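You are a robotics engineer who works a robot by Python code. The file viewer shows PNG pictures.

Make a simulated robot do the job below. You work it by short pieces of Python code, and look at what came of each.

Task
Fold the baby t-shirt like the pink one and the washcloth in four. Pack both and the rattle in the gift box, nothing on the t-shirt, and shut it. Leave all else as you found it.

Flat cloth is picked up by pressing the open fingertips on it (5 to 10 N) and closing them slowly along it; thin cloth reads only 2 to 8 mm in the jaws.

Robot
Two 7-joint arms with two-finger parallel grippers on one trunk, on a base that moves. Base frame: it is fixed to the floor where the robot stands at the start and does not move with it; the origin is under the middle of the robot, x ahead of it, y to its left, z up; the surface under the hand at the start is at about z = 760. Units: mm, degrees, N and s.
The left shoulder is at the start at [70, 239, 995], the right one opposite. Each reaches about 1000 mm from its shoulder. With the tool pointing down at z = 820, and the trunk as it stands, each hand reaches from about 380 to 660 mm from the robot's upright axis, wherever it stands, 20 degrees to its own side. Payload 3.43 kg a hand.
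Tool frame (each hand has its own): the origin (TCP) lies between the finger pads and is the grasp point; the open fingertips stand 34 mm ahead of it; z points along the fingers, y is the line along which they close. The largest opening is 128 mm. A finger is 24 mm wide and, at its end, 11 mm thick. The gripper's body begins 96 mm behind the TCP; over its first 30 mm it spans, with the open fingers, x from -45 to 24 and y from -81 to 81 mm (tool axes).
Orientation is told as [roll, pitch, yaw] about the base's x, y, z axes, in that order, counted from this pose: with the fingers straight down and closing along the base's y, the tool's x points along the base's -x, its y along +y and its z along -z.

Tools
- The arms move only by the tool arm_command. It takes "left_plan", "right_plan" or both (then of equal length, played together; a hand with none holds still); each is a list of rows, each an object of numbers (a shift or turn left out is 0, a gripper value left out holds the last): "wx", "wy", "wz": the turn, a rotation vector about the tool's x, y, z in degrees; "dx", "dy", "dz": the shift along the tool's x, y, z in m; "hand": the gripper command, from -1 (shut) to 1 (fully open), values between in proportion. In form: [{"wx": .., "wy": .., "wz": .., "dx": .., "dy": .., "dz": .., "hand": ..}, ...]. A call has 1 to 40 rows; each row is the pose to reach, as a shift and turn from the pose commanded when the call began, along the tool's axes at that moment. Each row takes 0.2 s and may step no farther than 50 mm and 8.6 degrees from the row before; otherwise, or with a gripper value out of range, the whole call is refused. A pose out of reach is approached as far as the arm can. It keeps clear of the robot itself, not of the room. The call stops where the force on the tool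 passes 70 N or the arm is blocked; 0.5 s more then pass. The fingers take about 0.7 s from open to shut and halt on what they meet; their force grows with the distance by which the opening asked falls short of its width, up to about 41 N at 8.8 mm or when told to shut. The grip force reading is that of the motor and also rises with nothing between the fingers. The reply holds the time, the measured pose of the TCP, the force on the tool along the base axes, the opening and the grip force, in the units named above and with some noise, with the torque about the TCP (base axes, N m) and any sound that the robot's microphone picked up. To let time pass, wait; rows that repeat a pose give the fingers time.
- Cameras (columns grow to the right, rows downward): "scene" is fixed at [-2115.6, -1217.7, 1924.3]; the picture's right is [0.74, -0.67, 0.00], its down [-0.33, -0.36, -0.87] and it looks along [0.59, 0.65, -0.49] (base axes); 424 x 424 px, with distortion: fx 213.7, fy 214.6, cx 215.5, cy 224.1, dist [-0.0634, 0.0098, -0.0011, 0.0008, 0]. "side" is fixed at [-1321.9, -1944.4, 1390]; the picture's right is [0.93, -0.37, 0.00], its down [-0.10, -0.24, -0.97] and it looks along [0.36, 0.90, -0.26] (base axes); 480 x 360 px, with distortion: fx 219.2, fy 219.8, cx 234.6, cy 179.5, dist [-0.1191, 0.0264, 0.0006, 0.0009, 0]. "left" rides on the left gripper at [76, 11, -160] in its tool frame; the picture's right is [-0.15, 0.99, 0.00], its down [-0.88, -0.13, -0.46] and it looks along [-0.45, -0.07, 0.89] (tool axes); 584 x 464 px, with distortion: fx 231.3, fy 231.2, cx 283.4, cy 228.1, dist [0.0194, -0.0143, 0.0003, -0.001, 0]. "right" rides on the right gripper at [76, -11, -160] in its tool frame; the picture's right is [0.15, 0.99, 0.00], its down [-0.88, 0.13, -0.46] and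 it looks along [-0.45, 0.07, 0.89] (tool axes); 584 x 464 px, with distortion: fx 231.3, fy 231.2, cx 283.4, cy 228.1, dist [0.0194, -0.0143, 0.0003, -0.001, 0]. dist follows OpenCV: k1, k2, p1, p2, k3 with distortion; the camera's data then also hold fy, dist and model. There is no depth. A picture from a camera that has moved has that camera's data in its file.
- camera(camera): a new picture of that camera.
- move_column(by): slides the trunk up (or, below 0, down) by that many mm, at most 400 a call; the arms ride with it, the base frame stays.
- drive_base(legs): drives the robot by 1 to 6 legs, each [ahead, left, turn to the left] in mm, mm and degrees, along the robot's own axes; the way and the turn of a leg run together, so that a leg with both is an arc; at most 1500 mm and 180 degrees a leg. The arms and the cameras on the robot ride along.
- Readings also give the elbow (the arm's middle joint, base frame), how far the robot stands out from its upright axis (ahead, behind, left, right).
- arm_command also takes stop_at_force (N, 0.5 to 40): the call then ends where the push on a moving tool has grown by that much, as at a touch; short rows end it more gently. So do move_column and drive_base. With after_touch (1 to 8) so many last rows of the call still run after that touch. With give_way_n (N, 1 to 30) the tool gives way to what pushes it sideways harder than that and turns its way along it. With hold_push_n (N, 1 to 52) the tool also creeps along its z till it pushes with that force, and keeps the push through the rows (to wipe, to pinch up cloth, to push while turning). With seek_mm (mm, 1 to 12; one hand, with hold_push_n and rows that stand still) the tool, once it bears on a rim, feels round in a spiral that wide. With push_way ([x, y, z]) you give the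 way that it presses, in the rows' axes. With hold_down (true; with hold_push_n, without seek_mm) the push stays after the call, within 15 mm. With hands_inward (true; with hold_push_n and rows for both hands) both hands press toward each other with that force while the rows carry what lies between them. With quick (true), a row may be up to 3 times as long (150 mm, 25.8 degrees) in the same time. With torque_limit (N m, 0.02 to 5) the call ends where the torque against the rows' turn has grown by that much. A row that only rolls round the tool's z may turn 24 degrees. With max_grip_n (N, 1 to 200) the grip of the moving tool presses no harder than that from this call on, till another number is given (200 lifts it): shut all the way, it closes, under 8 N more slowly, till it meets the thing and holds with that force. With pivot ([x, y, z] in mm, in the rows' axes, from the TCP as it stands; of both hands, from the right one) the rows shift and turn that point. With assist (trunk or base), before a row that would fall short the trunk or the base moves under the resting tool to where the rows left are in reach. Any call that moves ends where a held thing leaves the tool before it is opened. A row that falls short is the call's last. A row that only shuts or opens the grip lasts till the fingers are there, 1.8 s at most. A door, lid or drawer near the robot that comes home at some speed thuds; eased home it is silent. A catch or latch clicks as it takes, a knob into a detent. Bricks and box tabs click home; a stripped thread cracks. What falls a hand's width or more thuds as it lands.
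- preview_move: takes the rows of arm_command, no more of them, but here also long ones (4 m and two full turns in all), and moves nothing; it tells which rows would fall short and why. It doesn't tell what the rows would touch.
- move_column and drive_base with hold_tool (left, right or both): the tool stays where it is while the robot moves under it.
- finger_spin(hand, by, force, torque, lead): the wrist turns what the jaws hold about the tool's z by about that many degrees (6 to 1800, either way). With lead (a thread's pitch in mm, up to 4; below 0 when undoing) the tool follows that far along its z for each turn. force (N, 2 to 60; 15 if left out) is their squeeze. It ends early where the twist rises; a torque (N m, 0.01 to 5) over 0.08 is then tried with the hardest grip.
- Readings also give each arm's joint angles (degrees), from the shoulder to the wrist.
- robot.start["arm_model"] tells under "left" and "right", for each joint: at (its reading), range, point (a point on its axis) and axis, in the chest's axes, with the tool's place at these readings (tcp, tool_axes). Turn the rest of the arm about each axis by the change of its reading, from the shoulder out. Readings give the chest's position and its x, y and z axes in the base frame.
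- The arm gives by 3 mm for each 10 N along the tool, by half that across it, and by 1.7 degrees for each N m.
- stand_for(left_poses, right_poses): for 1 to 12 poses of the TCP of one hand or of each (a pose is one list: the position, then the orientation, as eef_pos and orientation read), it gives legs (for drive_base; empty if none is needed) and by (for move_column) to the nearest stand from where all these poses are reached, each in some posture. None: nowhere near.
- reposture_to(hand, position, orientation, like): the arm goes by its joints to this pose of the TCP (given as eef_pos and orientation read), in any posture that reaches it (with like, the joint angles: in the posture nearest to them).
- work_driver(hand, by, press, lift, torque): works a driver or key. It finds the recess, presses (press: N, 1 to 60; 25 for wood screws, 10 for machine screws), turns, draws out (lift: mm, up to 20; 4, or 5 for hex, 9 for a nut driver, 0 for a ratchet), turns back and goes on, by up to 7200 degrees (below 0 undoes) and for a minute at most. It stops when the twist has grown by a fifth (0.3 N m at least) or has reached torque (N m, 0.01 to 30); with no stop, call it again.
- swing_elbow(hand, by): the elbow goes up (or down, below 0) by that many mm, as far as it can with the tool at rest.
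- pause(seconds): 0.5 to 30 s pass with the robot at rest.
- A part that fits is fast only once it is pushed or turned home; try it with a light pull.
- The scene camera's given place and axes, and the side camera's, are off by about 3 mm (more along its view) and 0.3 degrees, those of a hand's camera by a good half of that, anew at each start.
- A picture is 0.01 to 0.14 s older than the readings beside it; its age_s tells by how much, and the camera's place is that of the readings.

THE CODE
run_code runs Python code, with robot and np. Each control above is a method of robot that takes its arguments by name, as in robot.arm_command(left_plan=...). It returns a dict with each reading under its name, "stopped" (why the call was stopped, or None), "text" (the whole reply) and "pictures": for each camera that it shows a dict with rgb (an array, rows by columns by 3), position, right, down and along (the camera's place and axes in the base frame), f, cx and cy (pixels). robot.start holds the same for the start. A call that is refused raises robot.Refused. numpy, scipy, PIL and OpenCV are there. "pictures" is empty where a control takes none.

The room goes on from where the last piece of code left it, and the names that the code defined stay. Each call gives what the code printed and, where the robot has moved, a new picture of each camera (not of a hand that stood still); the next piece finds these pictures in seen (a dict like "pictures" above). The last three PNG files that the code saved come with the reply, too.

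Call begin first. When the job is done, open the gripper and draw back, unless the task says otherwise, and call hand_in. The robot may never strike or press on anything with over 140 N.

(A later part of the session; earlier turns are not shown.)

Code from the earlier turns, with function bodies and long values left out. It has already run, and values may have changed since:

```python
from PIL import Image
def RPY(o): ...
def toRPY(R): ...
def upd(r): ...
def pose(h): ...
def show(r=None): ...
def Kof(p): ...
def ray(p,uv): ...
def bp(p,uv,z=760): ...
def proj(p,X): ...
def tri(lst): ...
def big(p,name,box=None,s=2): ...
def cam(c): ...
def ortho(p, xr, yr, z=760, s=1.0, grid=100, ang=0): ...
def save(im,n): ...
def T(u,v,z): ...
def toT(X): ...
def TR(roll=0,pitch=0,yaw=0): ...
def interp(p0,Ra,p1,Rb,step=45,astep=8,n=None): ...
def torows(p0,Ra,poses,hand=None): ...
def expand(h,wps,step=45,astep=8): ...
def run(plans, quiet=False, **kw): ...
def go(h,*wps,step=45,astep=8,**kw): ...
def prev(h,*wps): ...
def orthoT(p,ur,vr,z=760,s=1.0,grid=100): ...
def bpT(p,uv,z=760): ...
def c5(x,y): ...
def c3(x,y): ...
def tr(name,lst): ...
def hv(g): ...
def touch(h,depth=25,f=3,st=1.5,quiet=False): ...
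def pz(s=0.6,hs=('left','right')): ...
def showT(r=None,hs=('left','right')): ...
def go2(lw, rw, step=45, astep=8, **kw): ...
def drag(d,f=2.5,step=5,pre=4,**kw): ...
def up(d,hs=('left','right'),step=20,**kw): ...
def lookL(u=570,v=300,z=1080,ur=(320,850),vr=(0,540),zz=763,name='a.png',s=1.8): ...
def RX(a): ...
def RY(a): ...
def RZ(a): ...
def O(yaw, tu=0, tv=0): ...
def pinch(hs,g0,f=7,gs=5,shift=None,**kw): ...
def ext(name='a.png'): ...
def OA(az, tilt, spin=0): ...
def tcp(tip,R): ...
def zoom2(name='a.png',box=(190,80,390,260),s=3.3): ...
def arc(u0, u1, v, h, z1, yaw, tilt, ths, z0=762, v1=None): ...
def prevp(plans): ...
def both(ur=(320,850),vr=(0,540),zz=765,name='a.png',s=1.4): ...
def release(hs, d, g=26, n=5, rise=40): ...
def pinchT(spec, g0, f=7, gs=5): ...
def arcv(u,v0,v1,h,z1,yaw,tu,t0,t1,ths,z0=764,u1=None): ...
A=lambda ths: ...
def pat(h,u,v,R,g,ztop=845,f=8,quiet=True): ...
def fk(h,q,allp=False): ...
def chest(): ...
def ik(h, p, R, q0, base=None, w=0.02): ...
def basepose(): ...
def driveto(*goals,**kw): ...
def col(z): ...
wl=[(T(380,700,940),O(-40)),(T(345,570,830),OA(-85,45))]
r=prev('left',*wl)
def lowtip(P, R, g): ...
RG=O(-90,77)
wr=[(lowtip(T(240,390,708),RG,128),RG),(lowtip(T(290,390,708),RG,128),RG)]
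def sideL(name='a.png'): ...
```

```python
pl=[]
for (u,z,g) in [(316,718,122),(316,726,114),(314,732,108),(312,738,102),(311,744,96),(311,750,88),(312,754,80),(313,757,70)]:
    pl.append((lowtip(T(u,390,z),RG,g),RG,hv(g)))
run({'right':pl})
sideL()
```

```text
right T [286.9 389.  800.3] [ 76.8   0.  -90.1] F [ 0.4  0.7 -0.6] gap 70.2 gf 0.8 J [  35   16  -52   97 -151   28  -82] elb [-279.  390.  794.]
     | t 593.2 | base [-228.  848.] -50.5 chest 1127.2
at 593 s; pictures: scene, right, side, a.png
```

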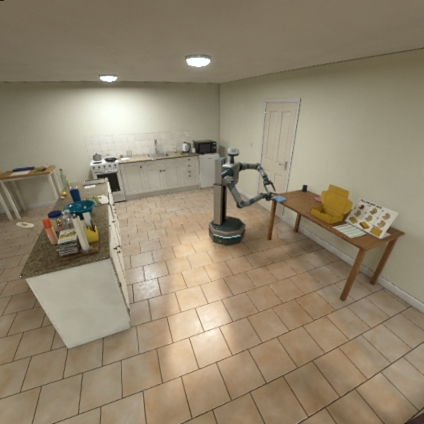

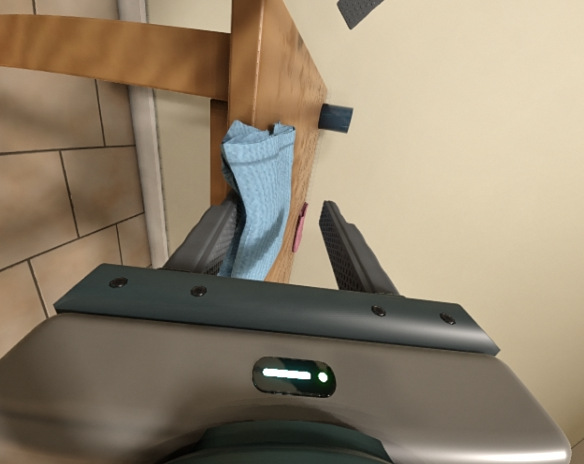

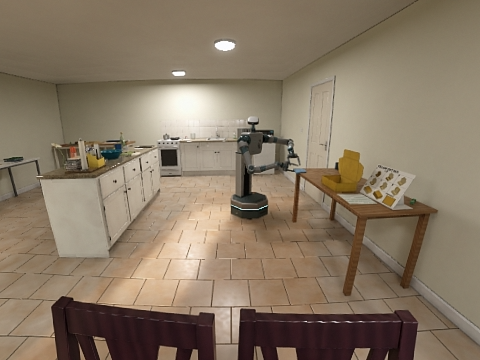

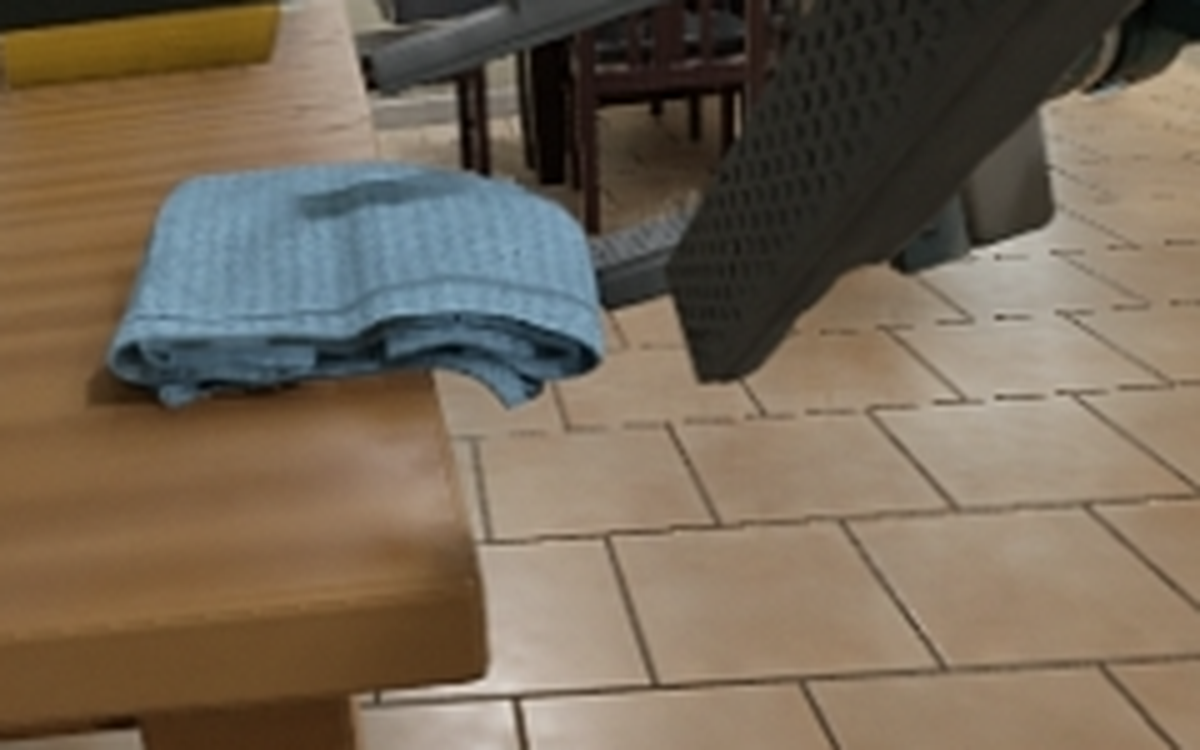

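```python
pl=[(lowtip(T(313,390,757),RG,max(g,12)),RG,hv(g)) for g in (60,50,40,32,24,16,8)]+[(lowtip(T(313,390,757),RG,12),RG,-1)]*5
run({'right':pl},max_grip_n=18)
sideL()
w=[(T(320,390,830),O(-90,50)),(T(345,390,900),O(-90,20)),(T(350,390,925),O(-90,0))]
prev('right',*w,(T(350,390,925),O(-180)),(T(350,390,925),O(-270)),(T(385,390,800),O(90,35)))
```

```text
right T [281.5 391.2 770.9] [ 77.6  -0.1 -90.1] F [ 0.4 -0.6  3. ] gap 10.1 gf 16.5 J [  33   17  -53   94 -151   23  -83] elb [-287.  399.  787.]
     | t 597.5 | base [-228.  848.] -50.5 chest 1127.2 
right hand would fall short: row 16 (row 16: joint 3, 5 at its end (1 is at the shoulder); short by 39.0 mm and 212.0 degrees; another posture of the arm reaches the last pose; with assist the robot looks for a place from which the rows are in reach)
at 598 s; pictures: scene, right, side, a.png
```

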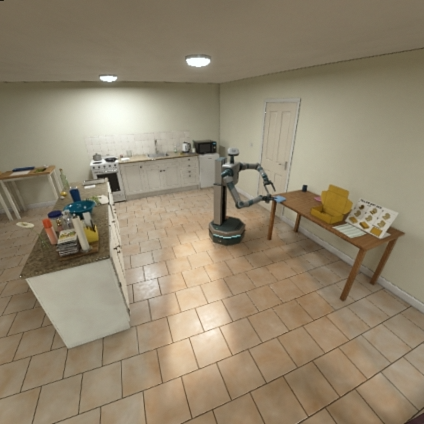

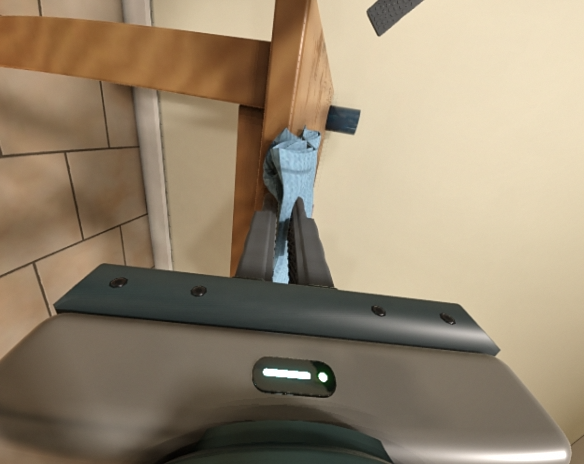

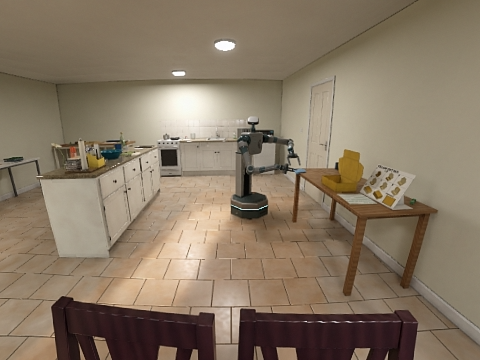

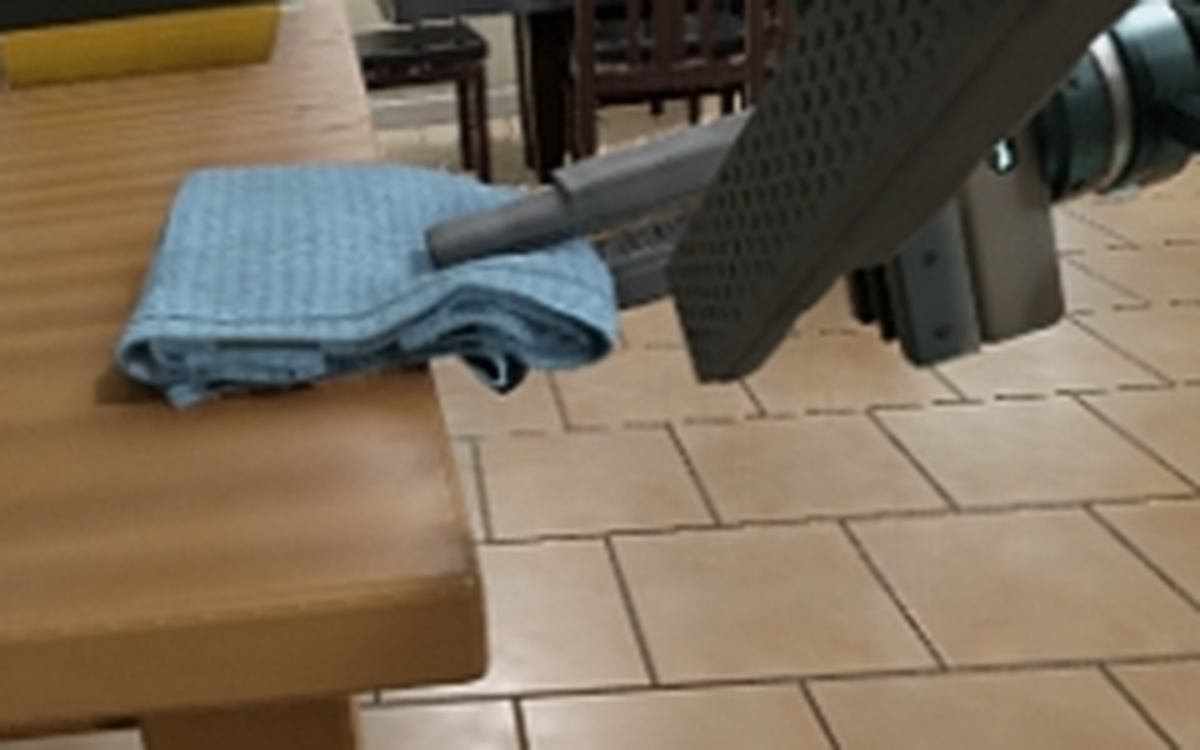

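```python
go('right',*w,step=15,astep=5)
sideL('b.png') if False else None
go('right',(T(350,390,925),O(-180)),astep=6)
p=cam('left');Image.fromarray(p['rgb'][130:300,160:400]).rotate(180).resize((1200,850),Image.LANCZOS).save('a.png')
```

```text
right T [351.7 390.1 923.8] [ -0.2   0.  -89.8] F [-0.5  0.3 -0.1] gap 8.8 gf 23.0 J [  86  -20  -62   29 -117  100  -96] elb [  19.  452. 1117.]
     | t 602.5 | base [-228.  848.] -50.5 chest 1125.2 
right T [347.9 390.1 924.1] [  0.   -0.3 180. ] F [ 1.  -0.7 -0.9] gap 8.7 gf 22.7 J [  84  -20  -54   31 -127  103   -6] elb [  20.  449. 1106.]
     | t 606.4 | base [-228.  848.] -50.5 chest 1128.5
at 606 s; pictures: scene, right, side, a.png
```

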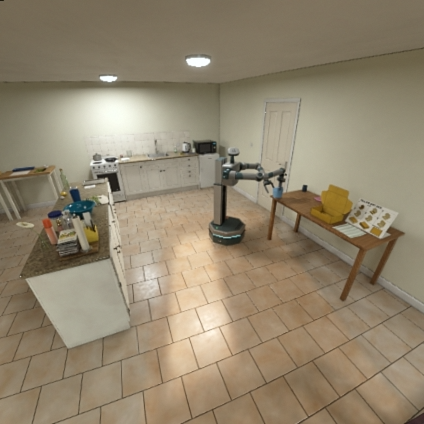

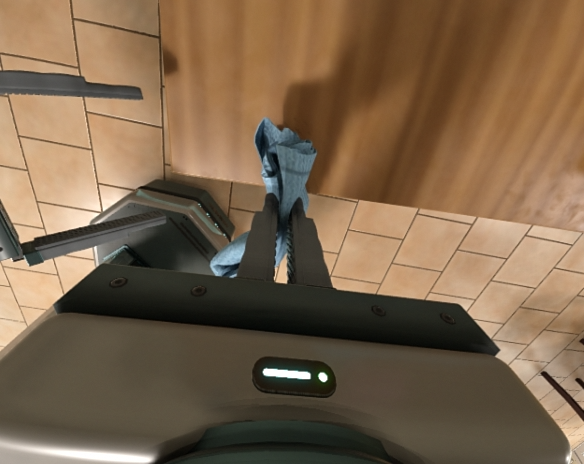

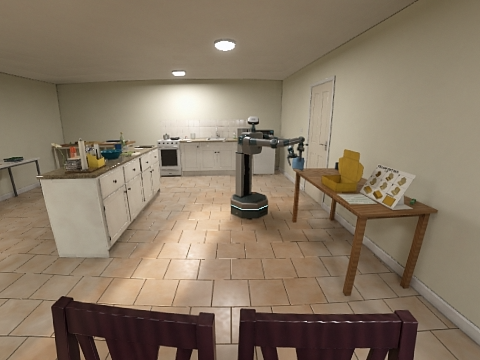

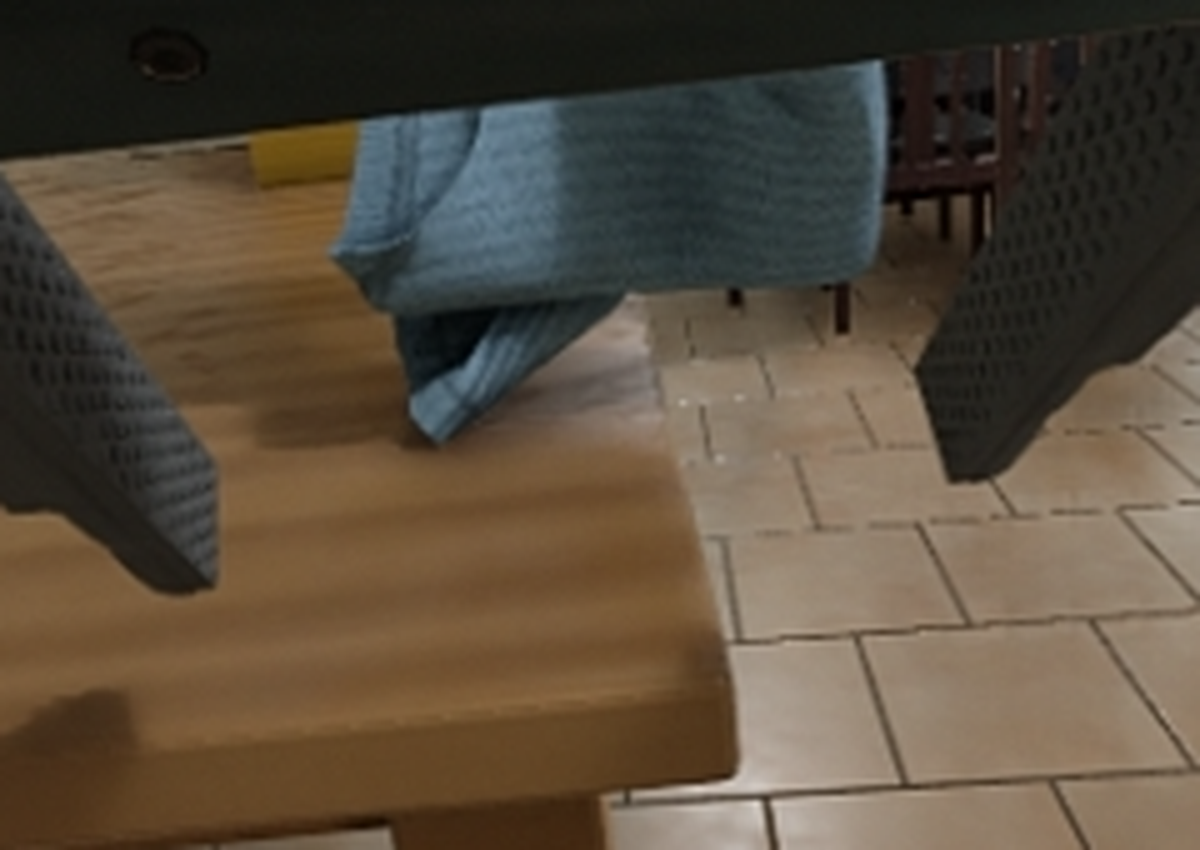

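```python
go2([(T(345,600,905),OA(-85,50))],[(T(348,390,945),None)],step=20)
p=cam('left');Image.fromarray(p['rgb'][90:290,160:400]).rotate(180).resize((1080,900),Image.LANCZOS).save('a.png')
go('right',(T(348,390,945),O(-270)),astep=5)
p=cam('left');Image.fromarray(p['rgb'][90:290,160:400]).rotate(180).resize((1080,900),Image.LANCZOS).save('b.png')
go('right',(T(348,390,945),O(-180)),(T(348,390,945),O(-90)),astep=6)
p=cam('left');Image.fromarray(p['rgb'][90:290,160:400]).rotate(180).resize((1080,900),Image.LANCZOS).save('c.png')
```

```text
left T [344.2 599.8 906.2] [ -0.3 -49.7 -84.4] F [0.1 0.1 0.4] gap 127.9 gf 0.0 J [  73   76  -83  134 -128   42 -143] elb [ 399. 1109. 1091.]
right T [346.9 388.8 946.7] [  0.   -0.3 180. ] F [ 0.6  0.2 -0.5] gap 8.7 gf 22.0 J [  86  -20  -54   30 -126  104   -6] elb [  19.  455. 1118.]
     | t 608.2 | base [-228.  848.] -50.5 chest 1128.5 
right T [349.  390.6 945.1] [ 0.2  0.1 90. ] F [-0.1  0.4 -1. ] gap 8.6 gf 21.4 J [  87  -21  -55   29 -124  104   84] elb [  20.  454. 1122.]
     | t 613.0 | base [-228.  848.] -50.5 chest 1122.8 
right T [348.7 390.5 944.6] [  0.3   0.5 -90. ] F [ 0.5 -0.2  0. ] gap 8.5 gf 20.6 J [  90  -18  -70   31 -108  100  -93] elb [  10.  442. 1133.]
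     | t 620.2 | base [-228.  848.] -50.5 chest 1122.8
at 620 s; pictures: scene, right, left, side, a.png, b.png, c.png
```

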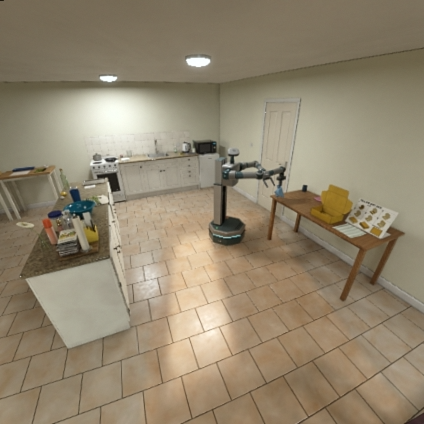

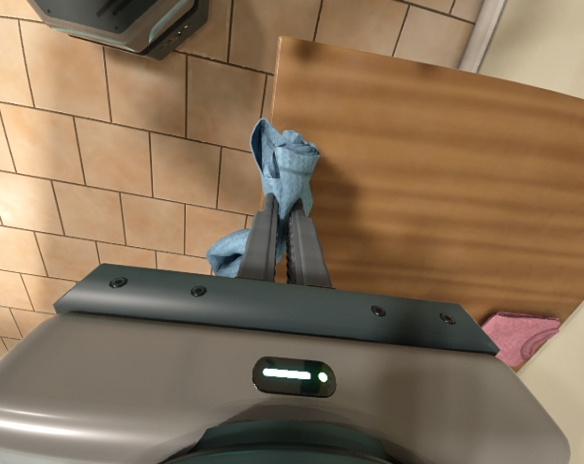

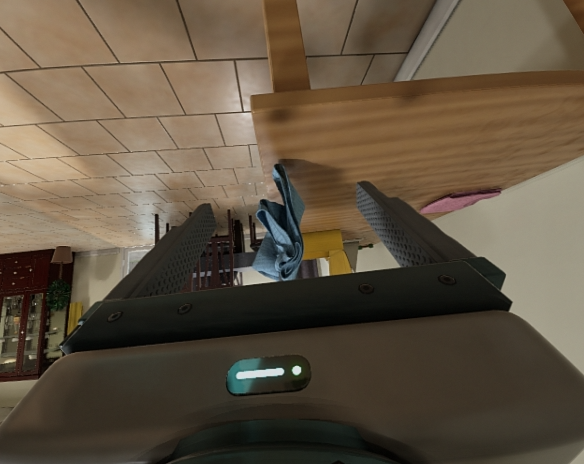

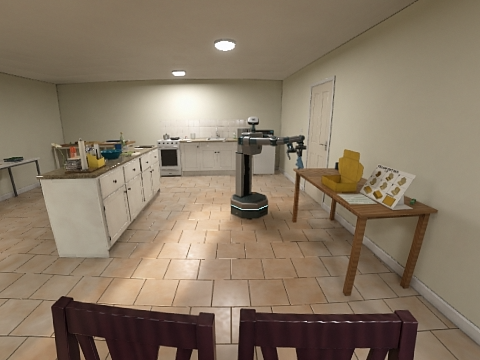

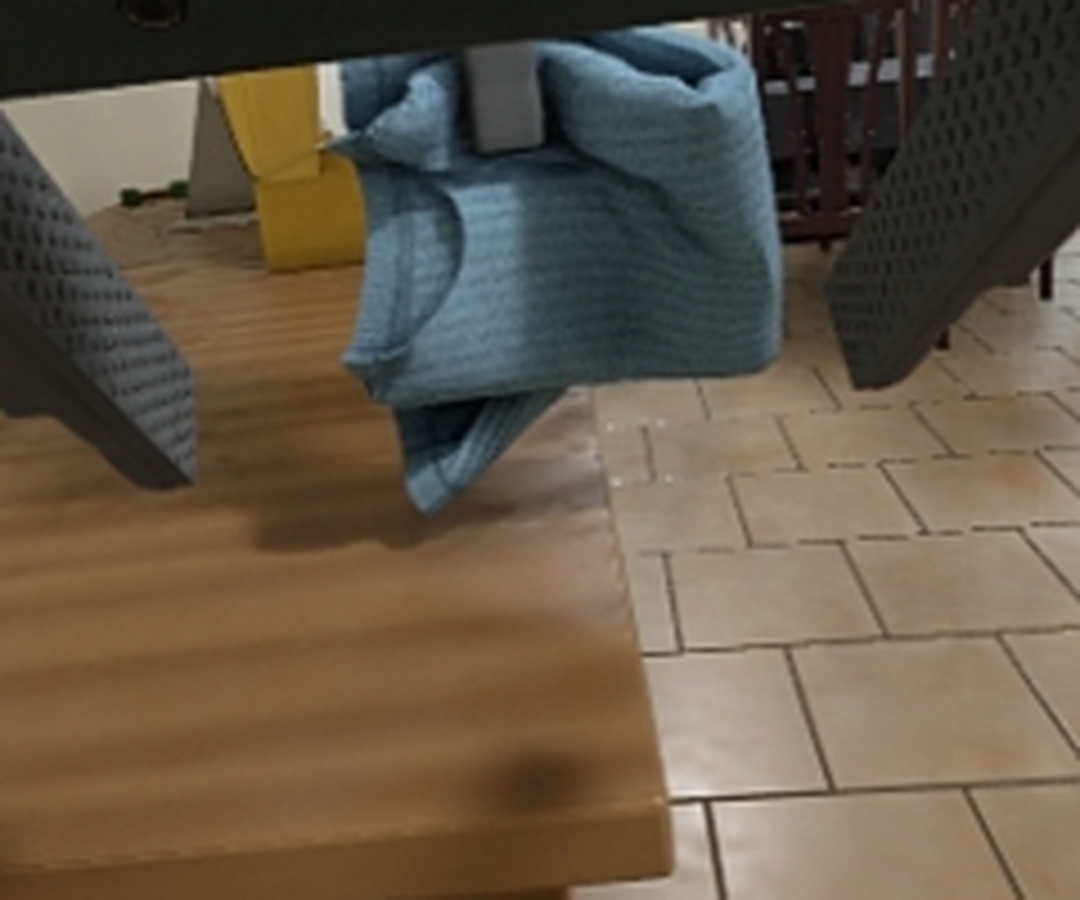

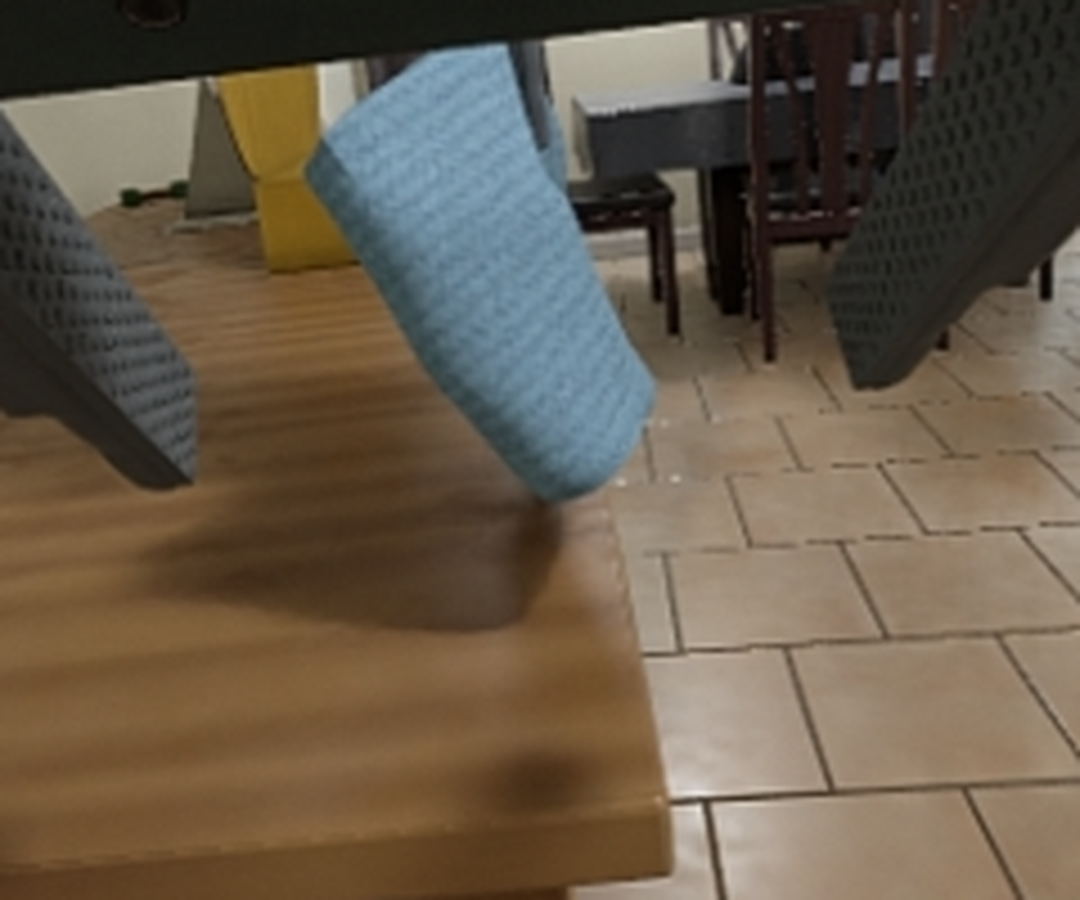

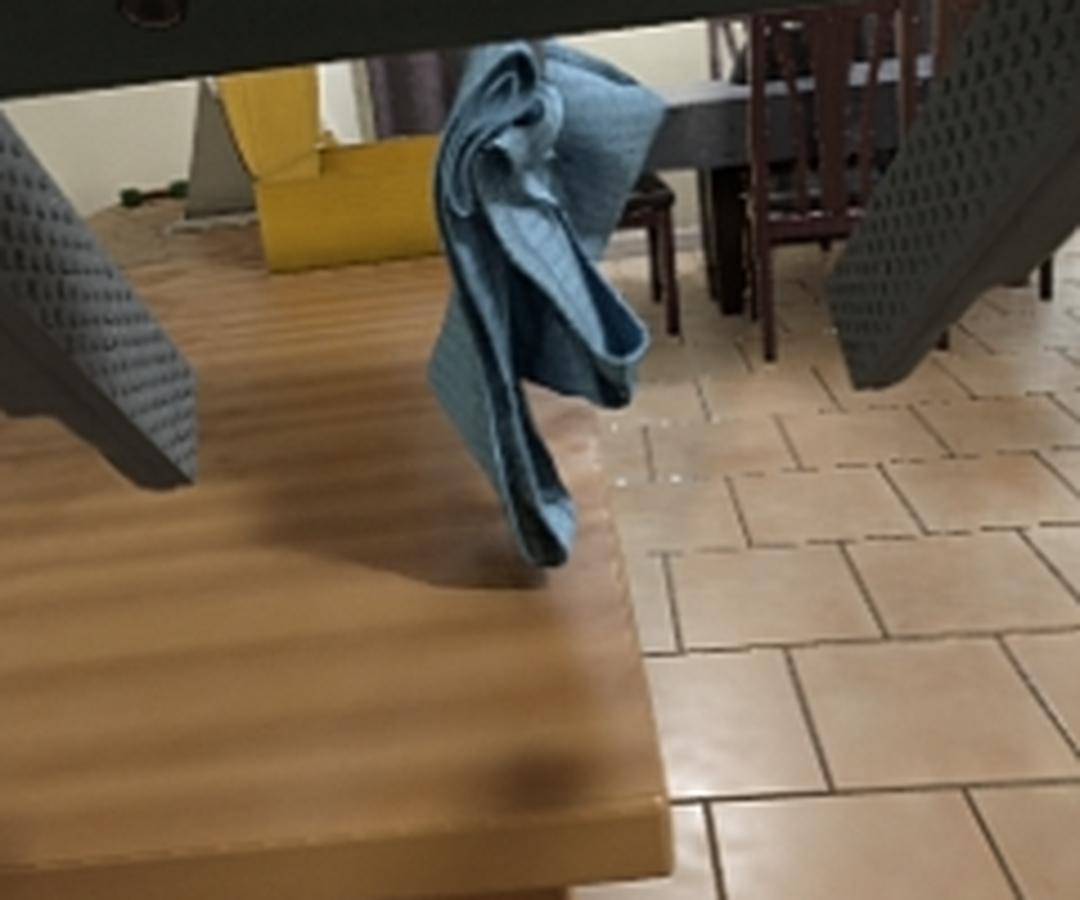

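```python
def B(fw,lf,z):
    u,v,h=basepose();x=RZ(h)[:2,:2]@np.array([fw,lf]);return T(u+x[0],v+x[1],z)
def OB(yaw): return O(yaw+basepose()[2])
go('left',(T(370,700,960),O(-40)),(B(470,300,1000),OB(90)),quiet=True)
go('right',(B(560,-30,960),OB(-90)),step=25,astep=5,quiet=True)
col(1300)
driveto((-230,850,0),(-230,302,0),(42,302,0))
```

```text
left T [ 302.2  676.4 1179.3] [ 0.   0.  39.3] F [-0.2 -0.1  0.4] gap 127.9 gf 0.1 J [101  59 -82 126 -76 101 -22] elb [ 431.  984. 1347.]
right T [ 104.1  396.4 1137.9] [   0.2    0.  -140.5] F [ 0.2  0.2 -0.4] gap 8.5 gf 21.1 J [ 94  21 -83 103 -85  97  -7] elb [-199.  247. 1332.]
     | t 631.9 | base [-228.  848.] -50.5 chest 1296.7 
left T [ 516.3  598.7 1180.4] [ 0.1  0.  89.8] F [-0.7 -0.  -0.5] gap 127.9 gf 0.1 J [101  59 -82 125 -76 101 -22] elb [ 359.  889. 1350.]
right T [ 606.3  267.7 1138.5] [  0.4  -0.2 -90. ] F [-0.5  0.6  0.6] gap 8.5 gf 20.7 J [ 94  21 -83 103 -85  98  -7] elb [ 528.  -61. 1328.]
     | t 639.7 | base [ 46. 303.] -0.1 chest 1296.9
at 640 s; pictures: scene, right, left, side
```

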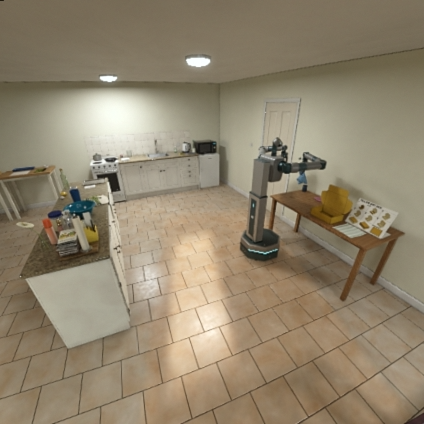

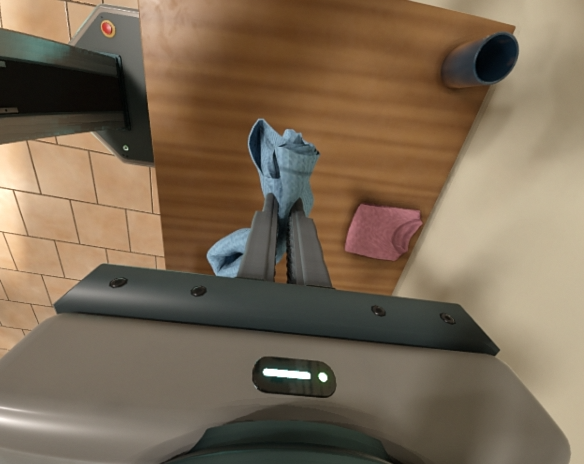

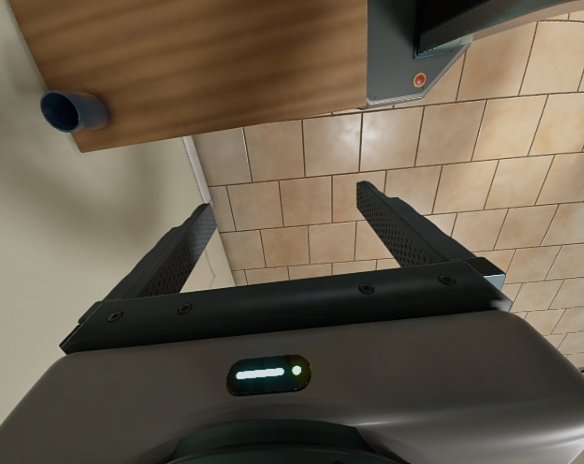

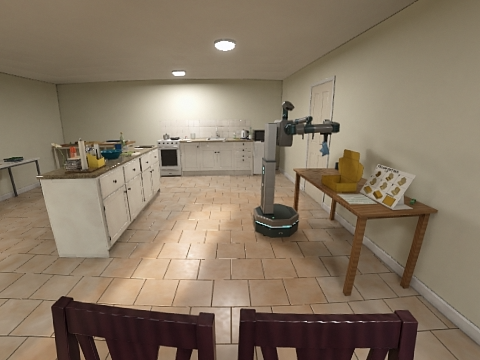

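```python
w=[(tcp(T(u,385,z),O(-90,t)),O(-90,t)) for u,z,t in [(690,930,0),(675,895,5),(630,850,15),(570,800,25),(535,773,27)]]
prev('right',*w)
go('right',w[0]); go('right',*w[1:],step=12,astep=4)
p,R=pose('right')
run({'right':[(p+T(-x*0.4,0,x*0.22),R,hv(9+x)) for x in (8,16,24)]+[(p+T(-10-7*i,0,5.5+2.5*i),R,hv(33)) for i in range(1,8)]+[(p+T(-65,0,70),R,hv(33))]},max_grip_n=200)
go('right',(T(480,250,930),O(-90)),(T(480,60,1000),O(-90)),quiet=True)
pL=lookL(u=570,v=410,z=950,zz=778,ur=(440,720),vr=(230,520),s=3.2)
```

```text
every row is in reach
right T [690.2 383.5 962.2] [  0.1  -0.1 -90.1] F [ 0.9  0.1 -0.6] gap 8.5 gf 20.4 J [ 81   2 -91  71 -98  86 -20] elb [ 539.   83. 1230.]
     | t 643.0 | base [ 46. 303.] -0.1 chest 1297.7 
right T [520.1 387.4 805.2] [ 27.    0.1 -90.2] F [0.5 0.2 1.5] gap 8.6 gf 21.7 J [  66    2 -112  106 -145   87   26] elb [ 501.   78. 1114.]
     | t 647.8 | base [ 46. 303.] -0.1 chest 1299.0 
right T [455.6 388.7 875.4] [ 26.9   0.1 -90.1] F [ 0.6 -0.   0.3] gap 33.4 gf 0.1 J [  71   -1 -112  120 -139   98   36] elb [ 515.  100. 1150.]
     | t 650.6 | base [ 46. 303.] -0.1 chest 1297.5
at 656 s; pictures: scene, right, left, side, a.png
```

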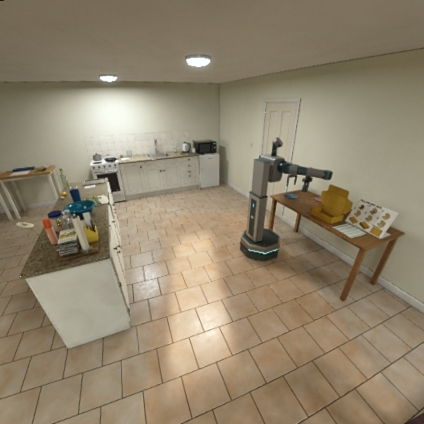

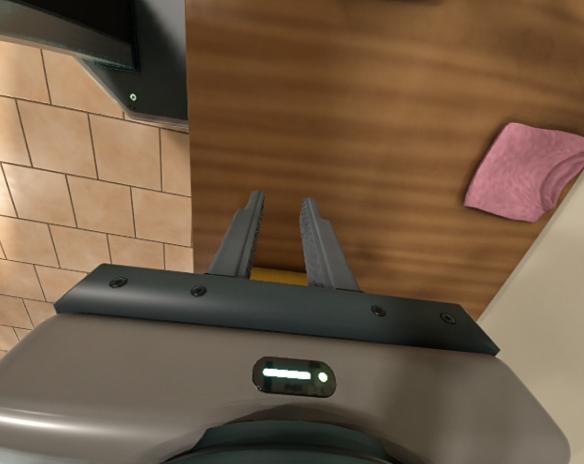

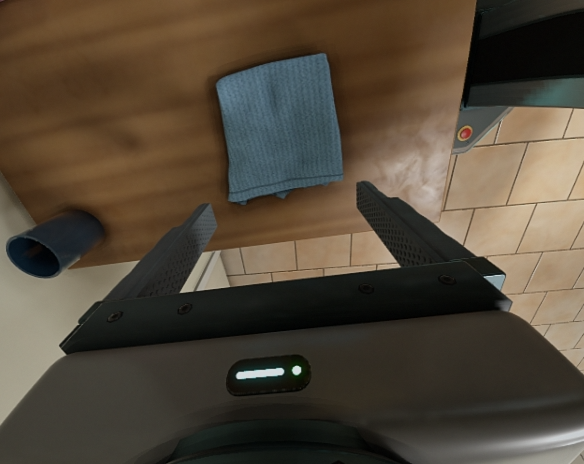

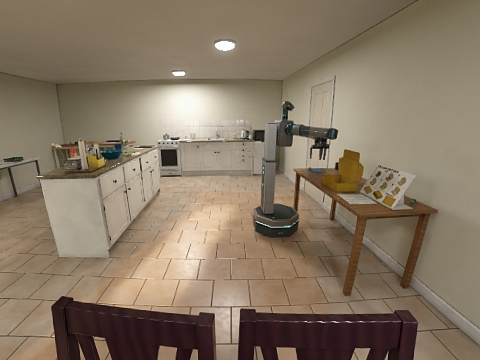

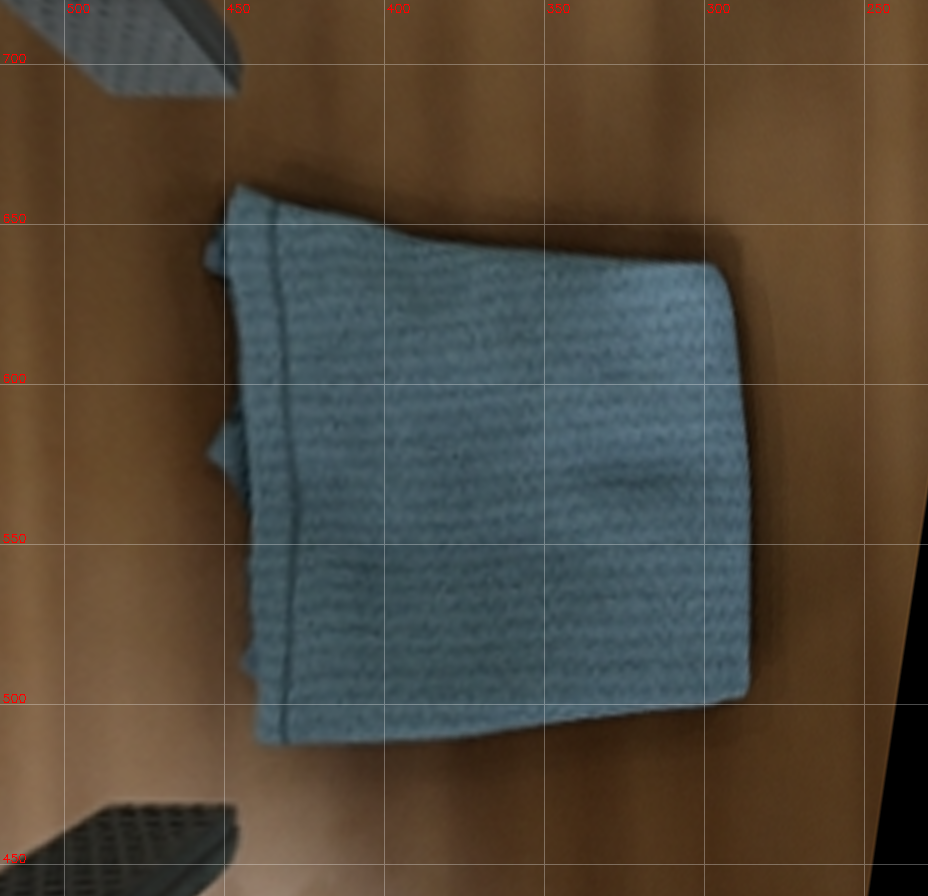

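```python
RL=O(180,-3,0);RR=O(0,3,0)
go('left',(T(660,480,920),O(150),hv(26)),(tcp(T(628,420,830),RL),RL),quiet=True)
go('right',(T(490,200,950),O(-20),hv(26)),(T(495,400,900),RR),(tcp(T(507,414,830),RR),RR),quiet=True)
go2([(tcp(T(628,420,800),RL),)],[(tcp(T(507,414,800),RR),)],step=20,quiet=True)
touch('left',42,f=2,st=2.5); touch('right',42,f=2,st=2.5)
pinch(['left','right'],26,f=4)
go2([(pose('left')[0]+T(0,-8,45),)],[(pose('right')[0]+T(0,-8,45),)],step=8)
zoom2()
```

```text
left T [629.6 419.4 801.5] [  0.4  -3.3 179.9] F [-1.3  0.4  1.7] gap 25.7 gf 0.1 J [  65   27  -91   89 -110   79   65] elb [ 474.  703. 1122.]
    stopped in row 16 (left hand): the force on the tool changed by as much as was asked; the commanded pose now l | t 667.8 | base [ 46. 303.] -0.1 chest 1294.2 
right T [504.2 414.7 802.7] [-0.4 -3.   0. ] F [ 1.  -0.4  2.7] gap 25.7 gf 0.0 J [  73   -1 -111   94 -113   73  -78] elb [ 522.  100. 1157.]
    stopped in row 14 (right hand): the force on the tool changed by as much as was asked; the commanded pose now  | t 671.1 | base [ 46. 303.] -0.1 chest 1294.2 
left T [628.7 418.4 799.6] [  0.5  -3.2 180. ] F [0.7 1.2 3.8] gap 2.2 gf 40.8 J [  64   27  -91   89 -110   78   65] elb [ 475.  704. 1120.]
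right T [504.3 415.3 803.1] [-0.5 -3.2 -0.1] F [-0.5 -0.6  5.3] gap 8.6 gf 11.1 J [  73   -1 -111   94 -113   73  -78] elb [ 519.  101. 1158.]
     | t 679.8 | base [ 46. 303.] -0.1 chest 1294.1 
left T [628.4 411.4 842.2] [  0.5  -3.3 180. ] F [-0.3  0.7 -0.4] gap 2.2 gf 40.8 J [  67   27  -90   93 -108   82   67] elb [ 481.  706. 1143.]
right T [504.7 406.2 848.6] [-0.6 -3.2 -0.1] F [ 0.6  0.2 -0.3] gap 7.8 gf 8.2 J [  76    1 -108   99 -110   76  -76] elb [ 527.   89. 1184.]
     | t 681.7 | base [ 46. 303.] -0.1 chest 1293.2
at 682 s; pictures: scene, right, left, side, a.png
```

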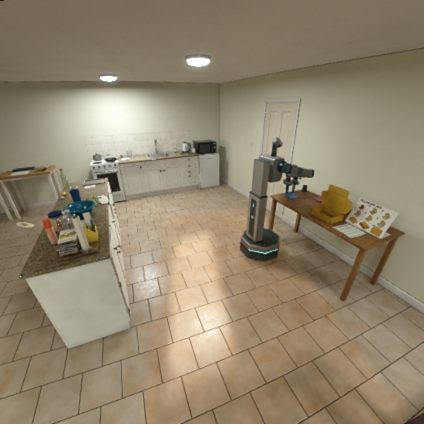

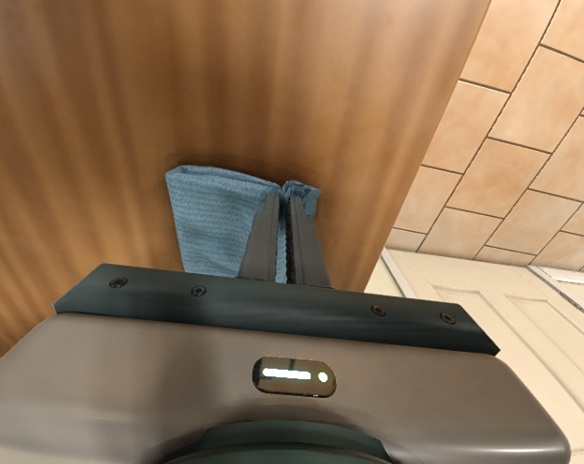

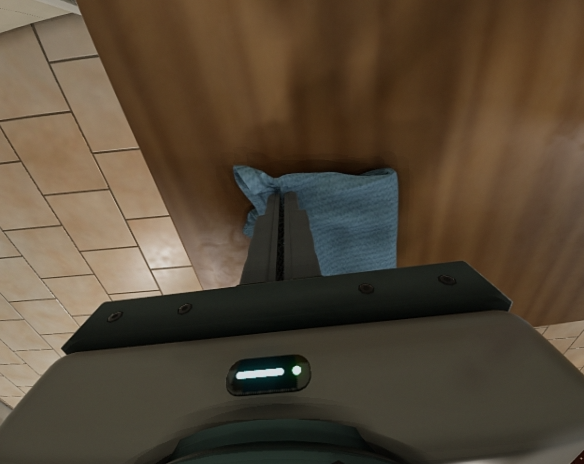

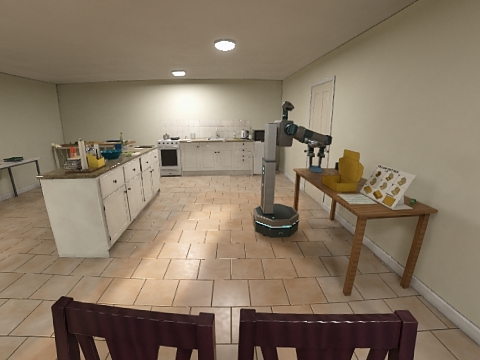

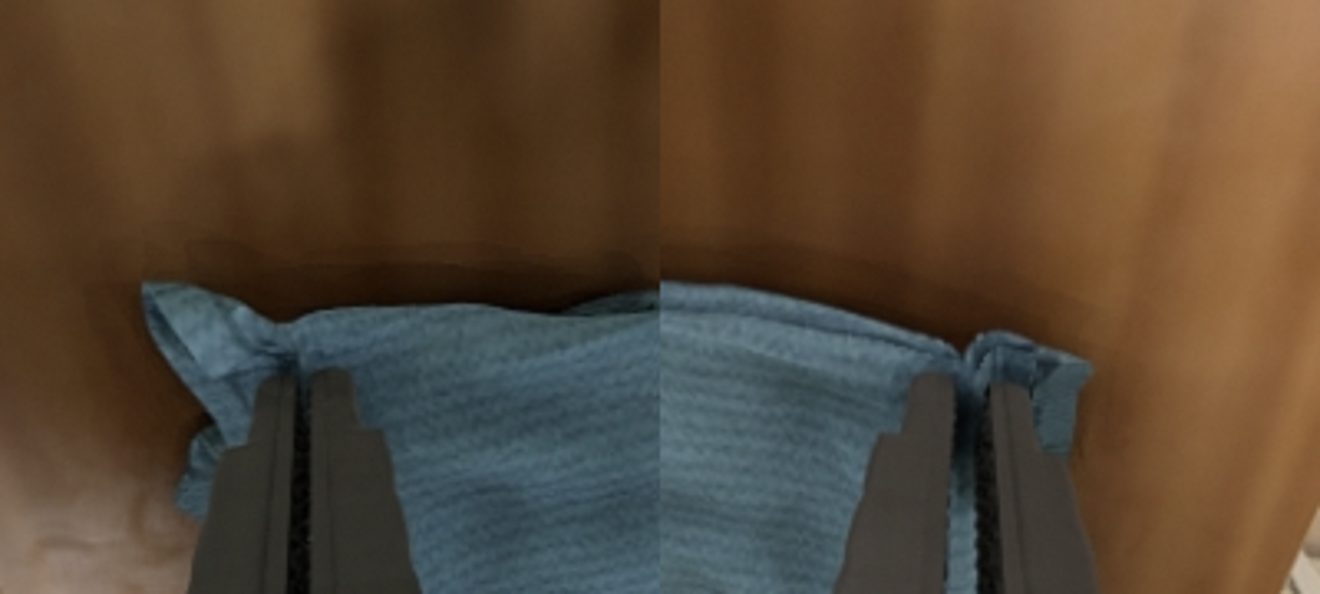

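```python
A=lambda ths:{'left':arcv(627,418,138,112,768,180,-3,0,20,ths,z0=768,u1=631),'right':arcv(506,414,142,112,768,0,3,0,20,ths,z0=768,u1=510)}
run(A(np.arange(30,85,6)))
ext()
```

```text
left T [631.1 286.1 912.9] [  -9.2   -3.  -179.9] F [-0.8 -0.8  0. ] gap 2.2 gf 41.0 J [  74    8  -90   84 -105   96   76] elb [ 527.  567. 1180.]
right T [507.5 284.7 910.8] [ 9.5 -2.9  0.1] F [ 0.7 -0.3  0.3] gap 7.5 gf 6.9 J [  81   24 -105  120 -112   70  -80] elb [ 513.  -81. 1221.]
     | t 685.3 | base [ 46. 303.] -0.1 chest 1294.5
at 685 s; pictures: scene, right, left, side, a.png
```

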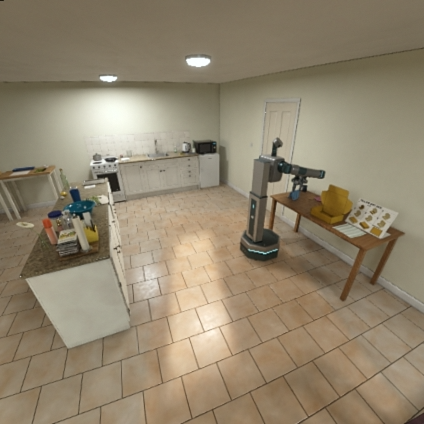

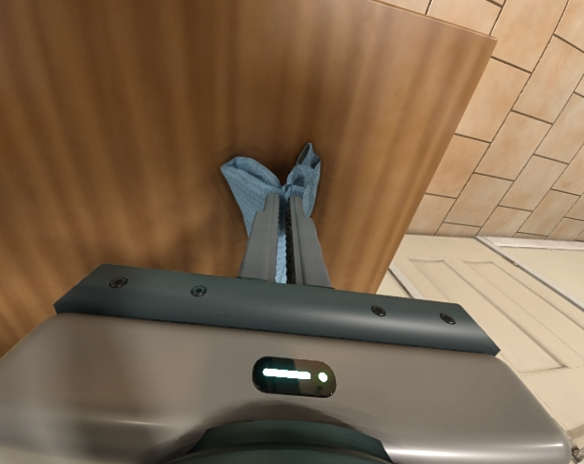

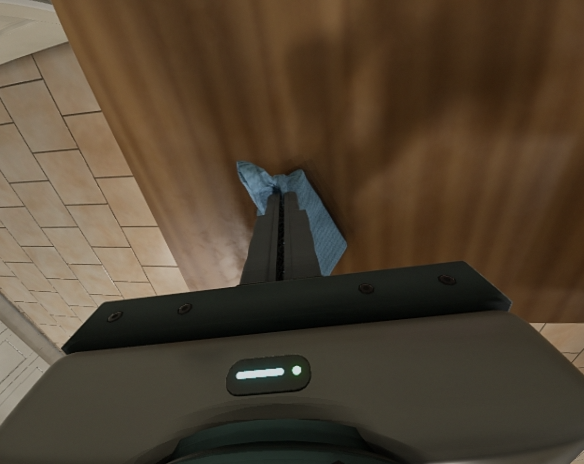

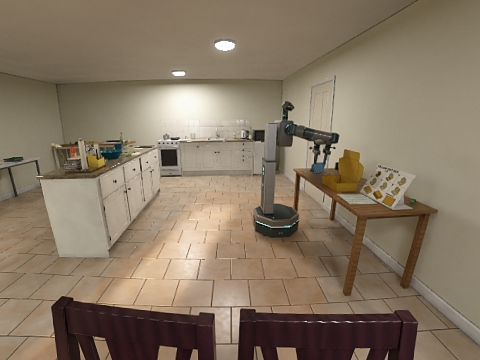

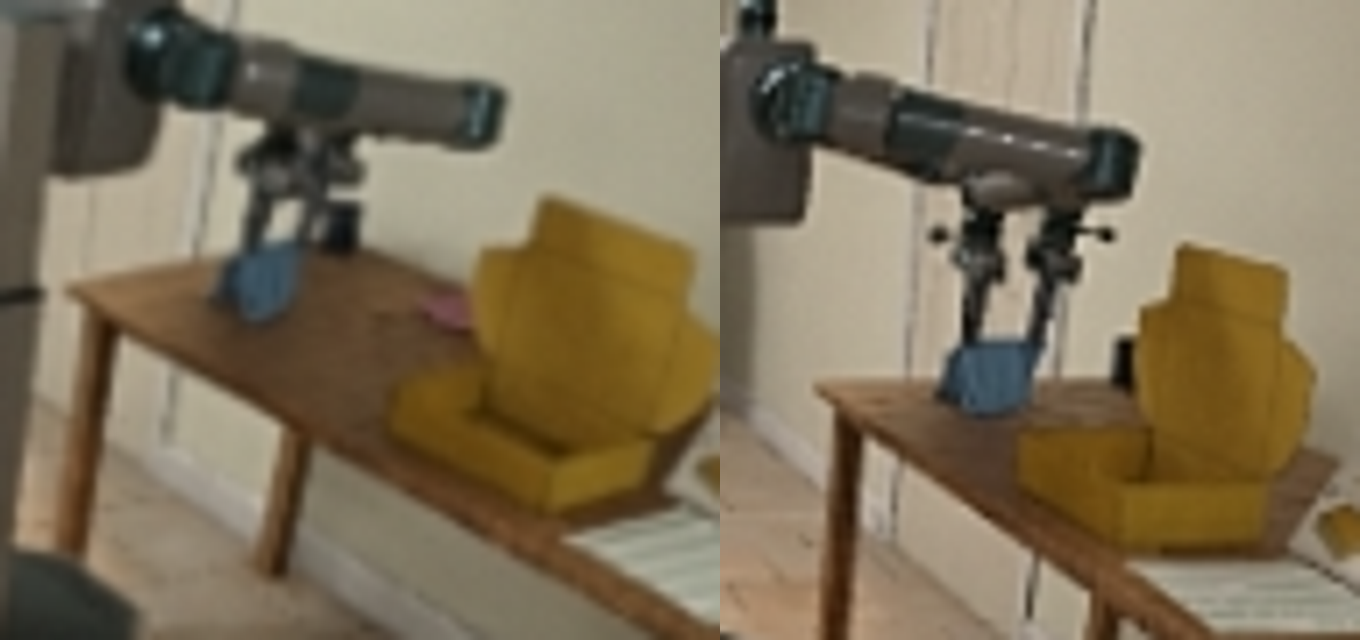

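```python
p,R=pose('right')
run({'right':[(p,R,hv(g)) for g in (20,35,50,50)]+[(p+T(-10,0,20),R,hv(50)),(p+T(-40,-20,50),R,hv(50))]},quiet=True)
go('right',(T(440,100,1000),O(0)),(T(440,0,1000),O(-60)),quiet=True)
go('left',(tcp(T(628,220,880),O(180,0,12)),O(180,0,12)),(tcp(T(625,150,820),O(180,0,20)),O(180,0,20)),(tcp(T(622,100,770),O(180,0,25)),O(180,0,25)),step=12)
release(['left'],T(0,-25,0),g=30)
pL=lookL(v=300)
```

```text
left T [622.  134.6 847.9] [-20.9   0.3 179.6] F [ 0.6  0.2 -0.3] gap 2.2 gf 40.8 J [  66  -23  -91   42 -120   98   67] elb [ 463.  346. 1146.]
     | t 695.6 | base [ 46. 303.] -0.1 chest 1302.6 ['left hand out of reach, approached as far as the arm can: row 17 (row 17: joint 2 at its end (1 is at the shoulder); short by 5.0 mm and 0.0 degrees)']
left T [622.8 130.8 853.6] [-20.5  -0.2 179.7] F [0.4 0.  0.4] gap 30.1 gf 0.1 J [  66  -23  -91   42 -119   99   67] elb [ 466.  344. 1149.]
     | t 696.8 | base [ 46. 303.] -0.1 chest 1302.6 ['left hand out of reach, approached as far as the arm can: row 5 (row 5: joint 2 at its end (1 is at the shoulder); short by 7.0 mm and 0.0 degrees)']
at 700 s; pictures: scene, right, left, side, a.png
```

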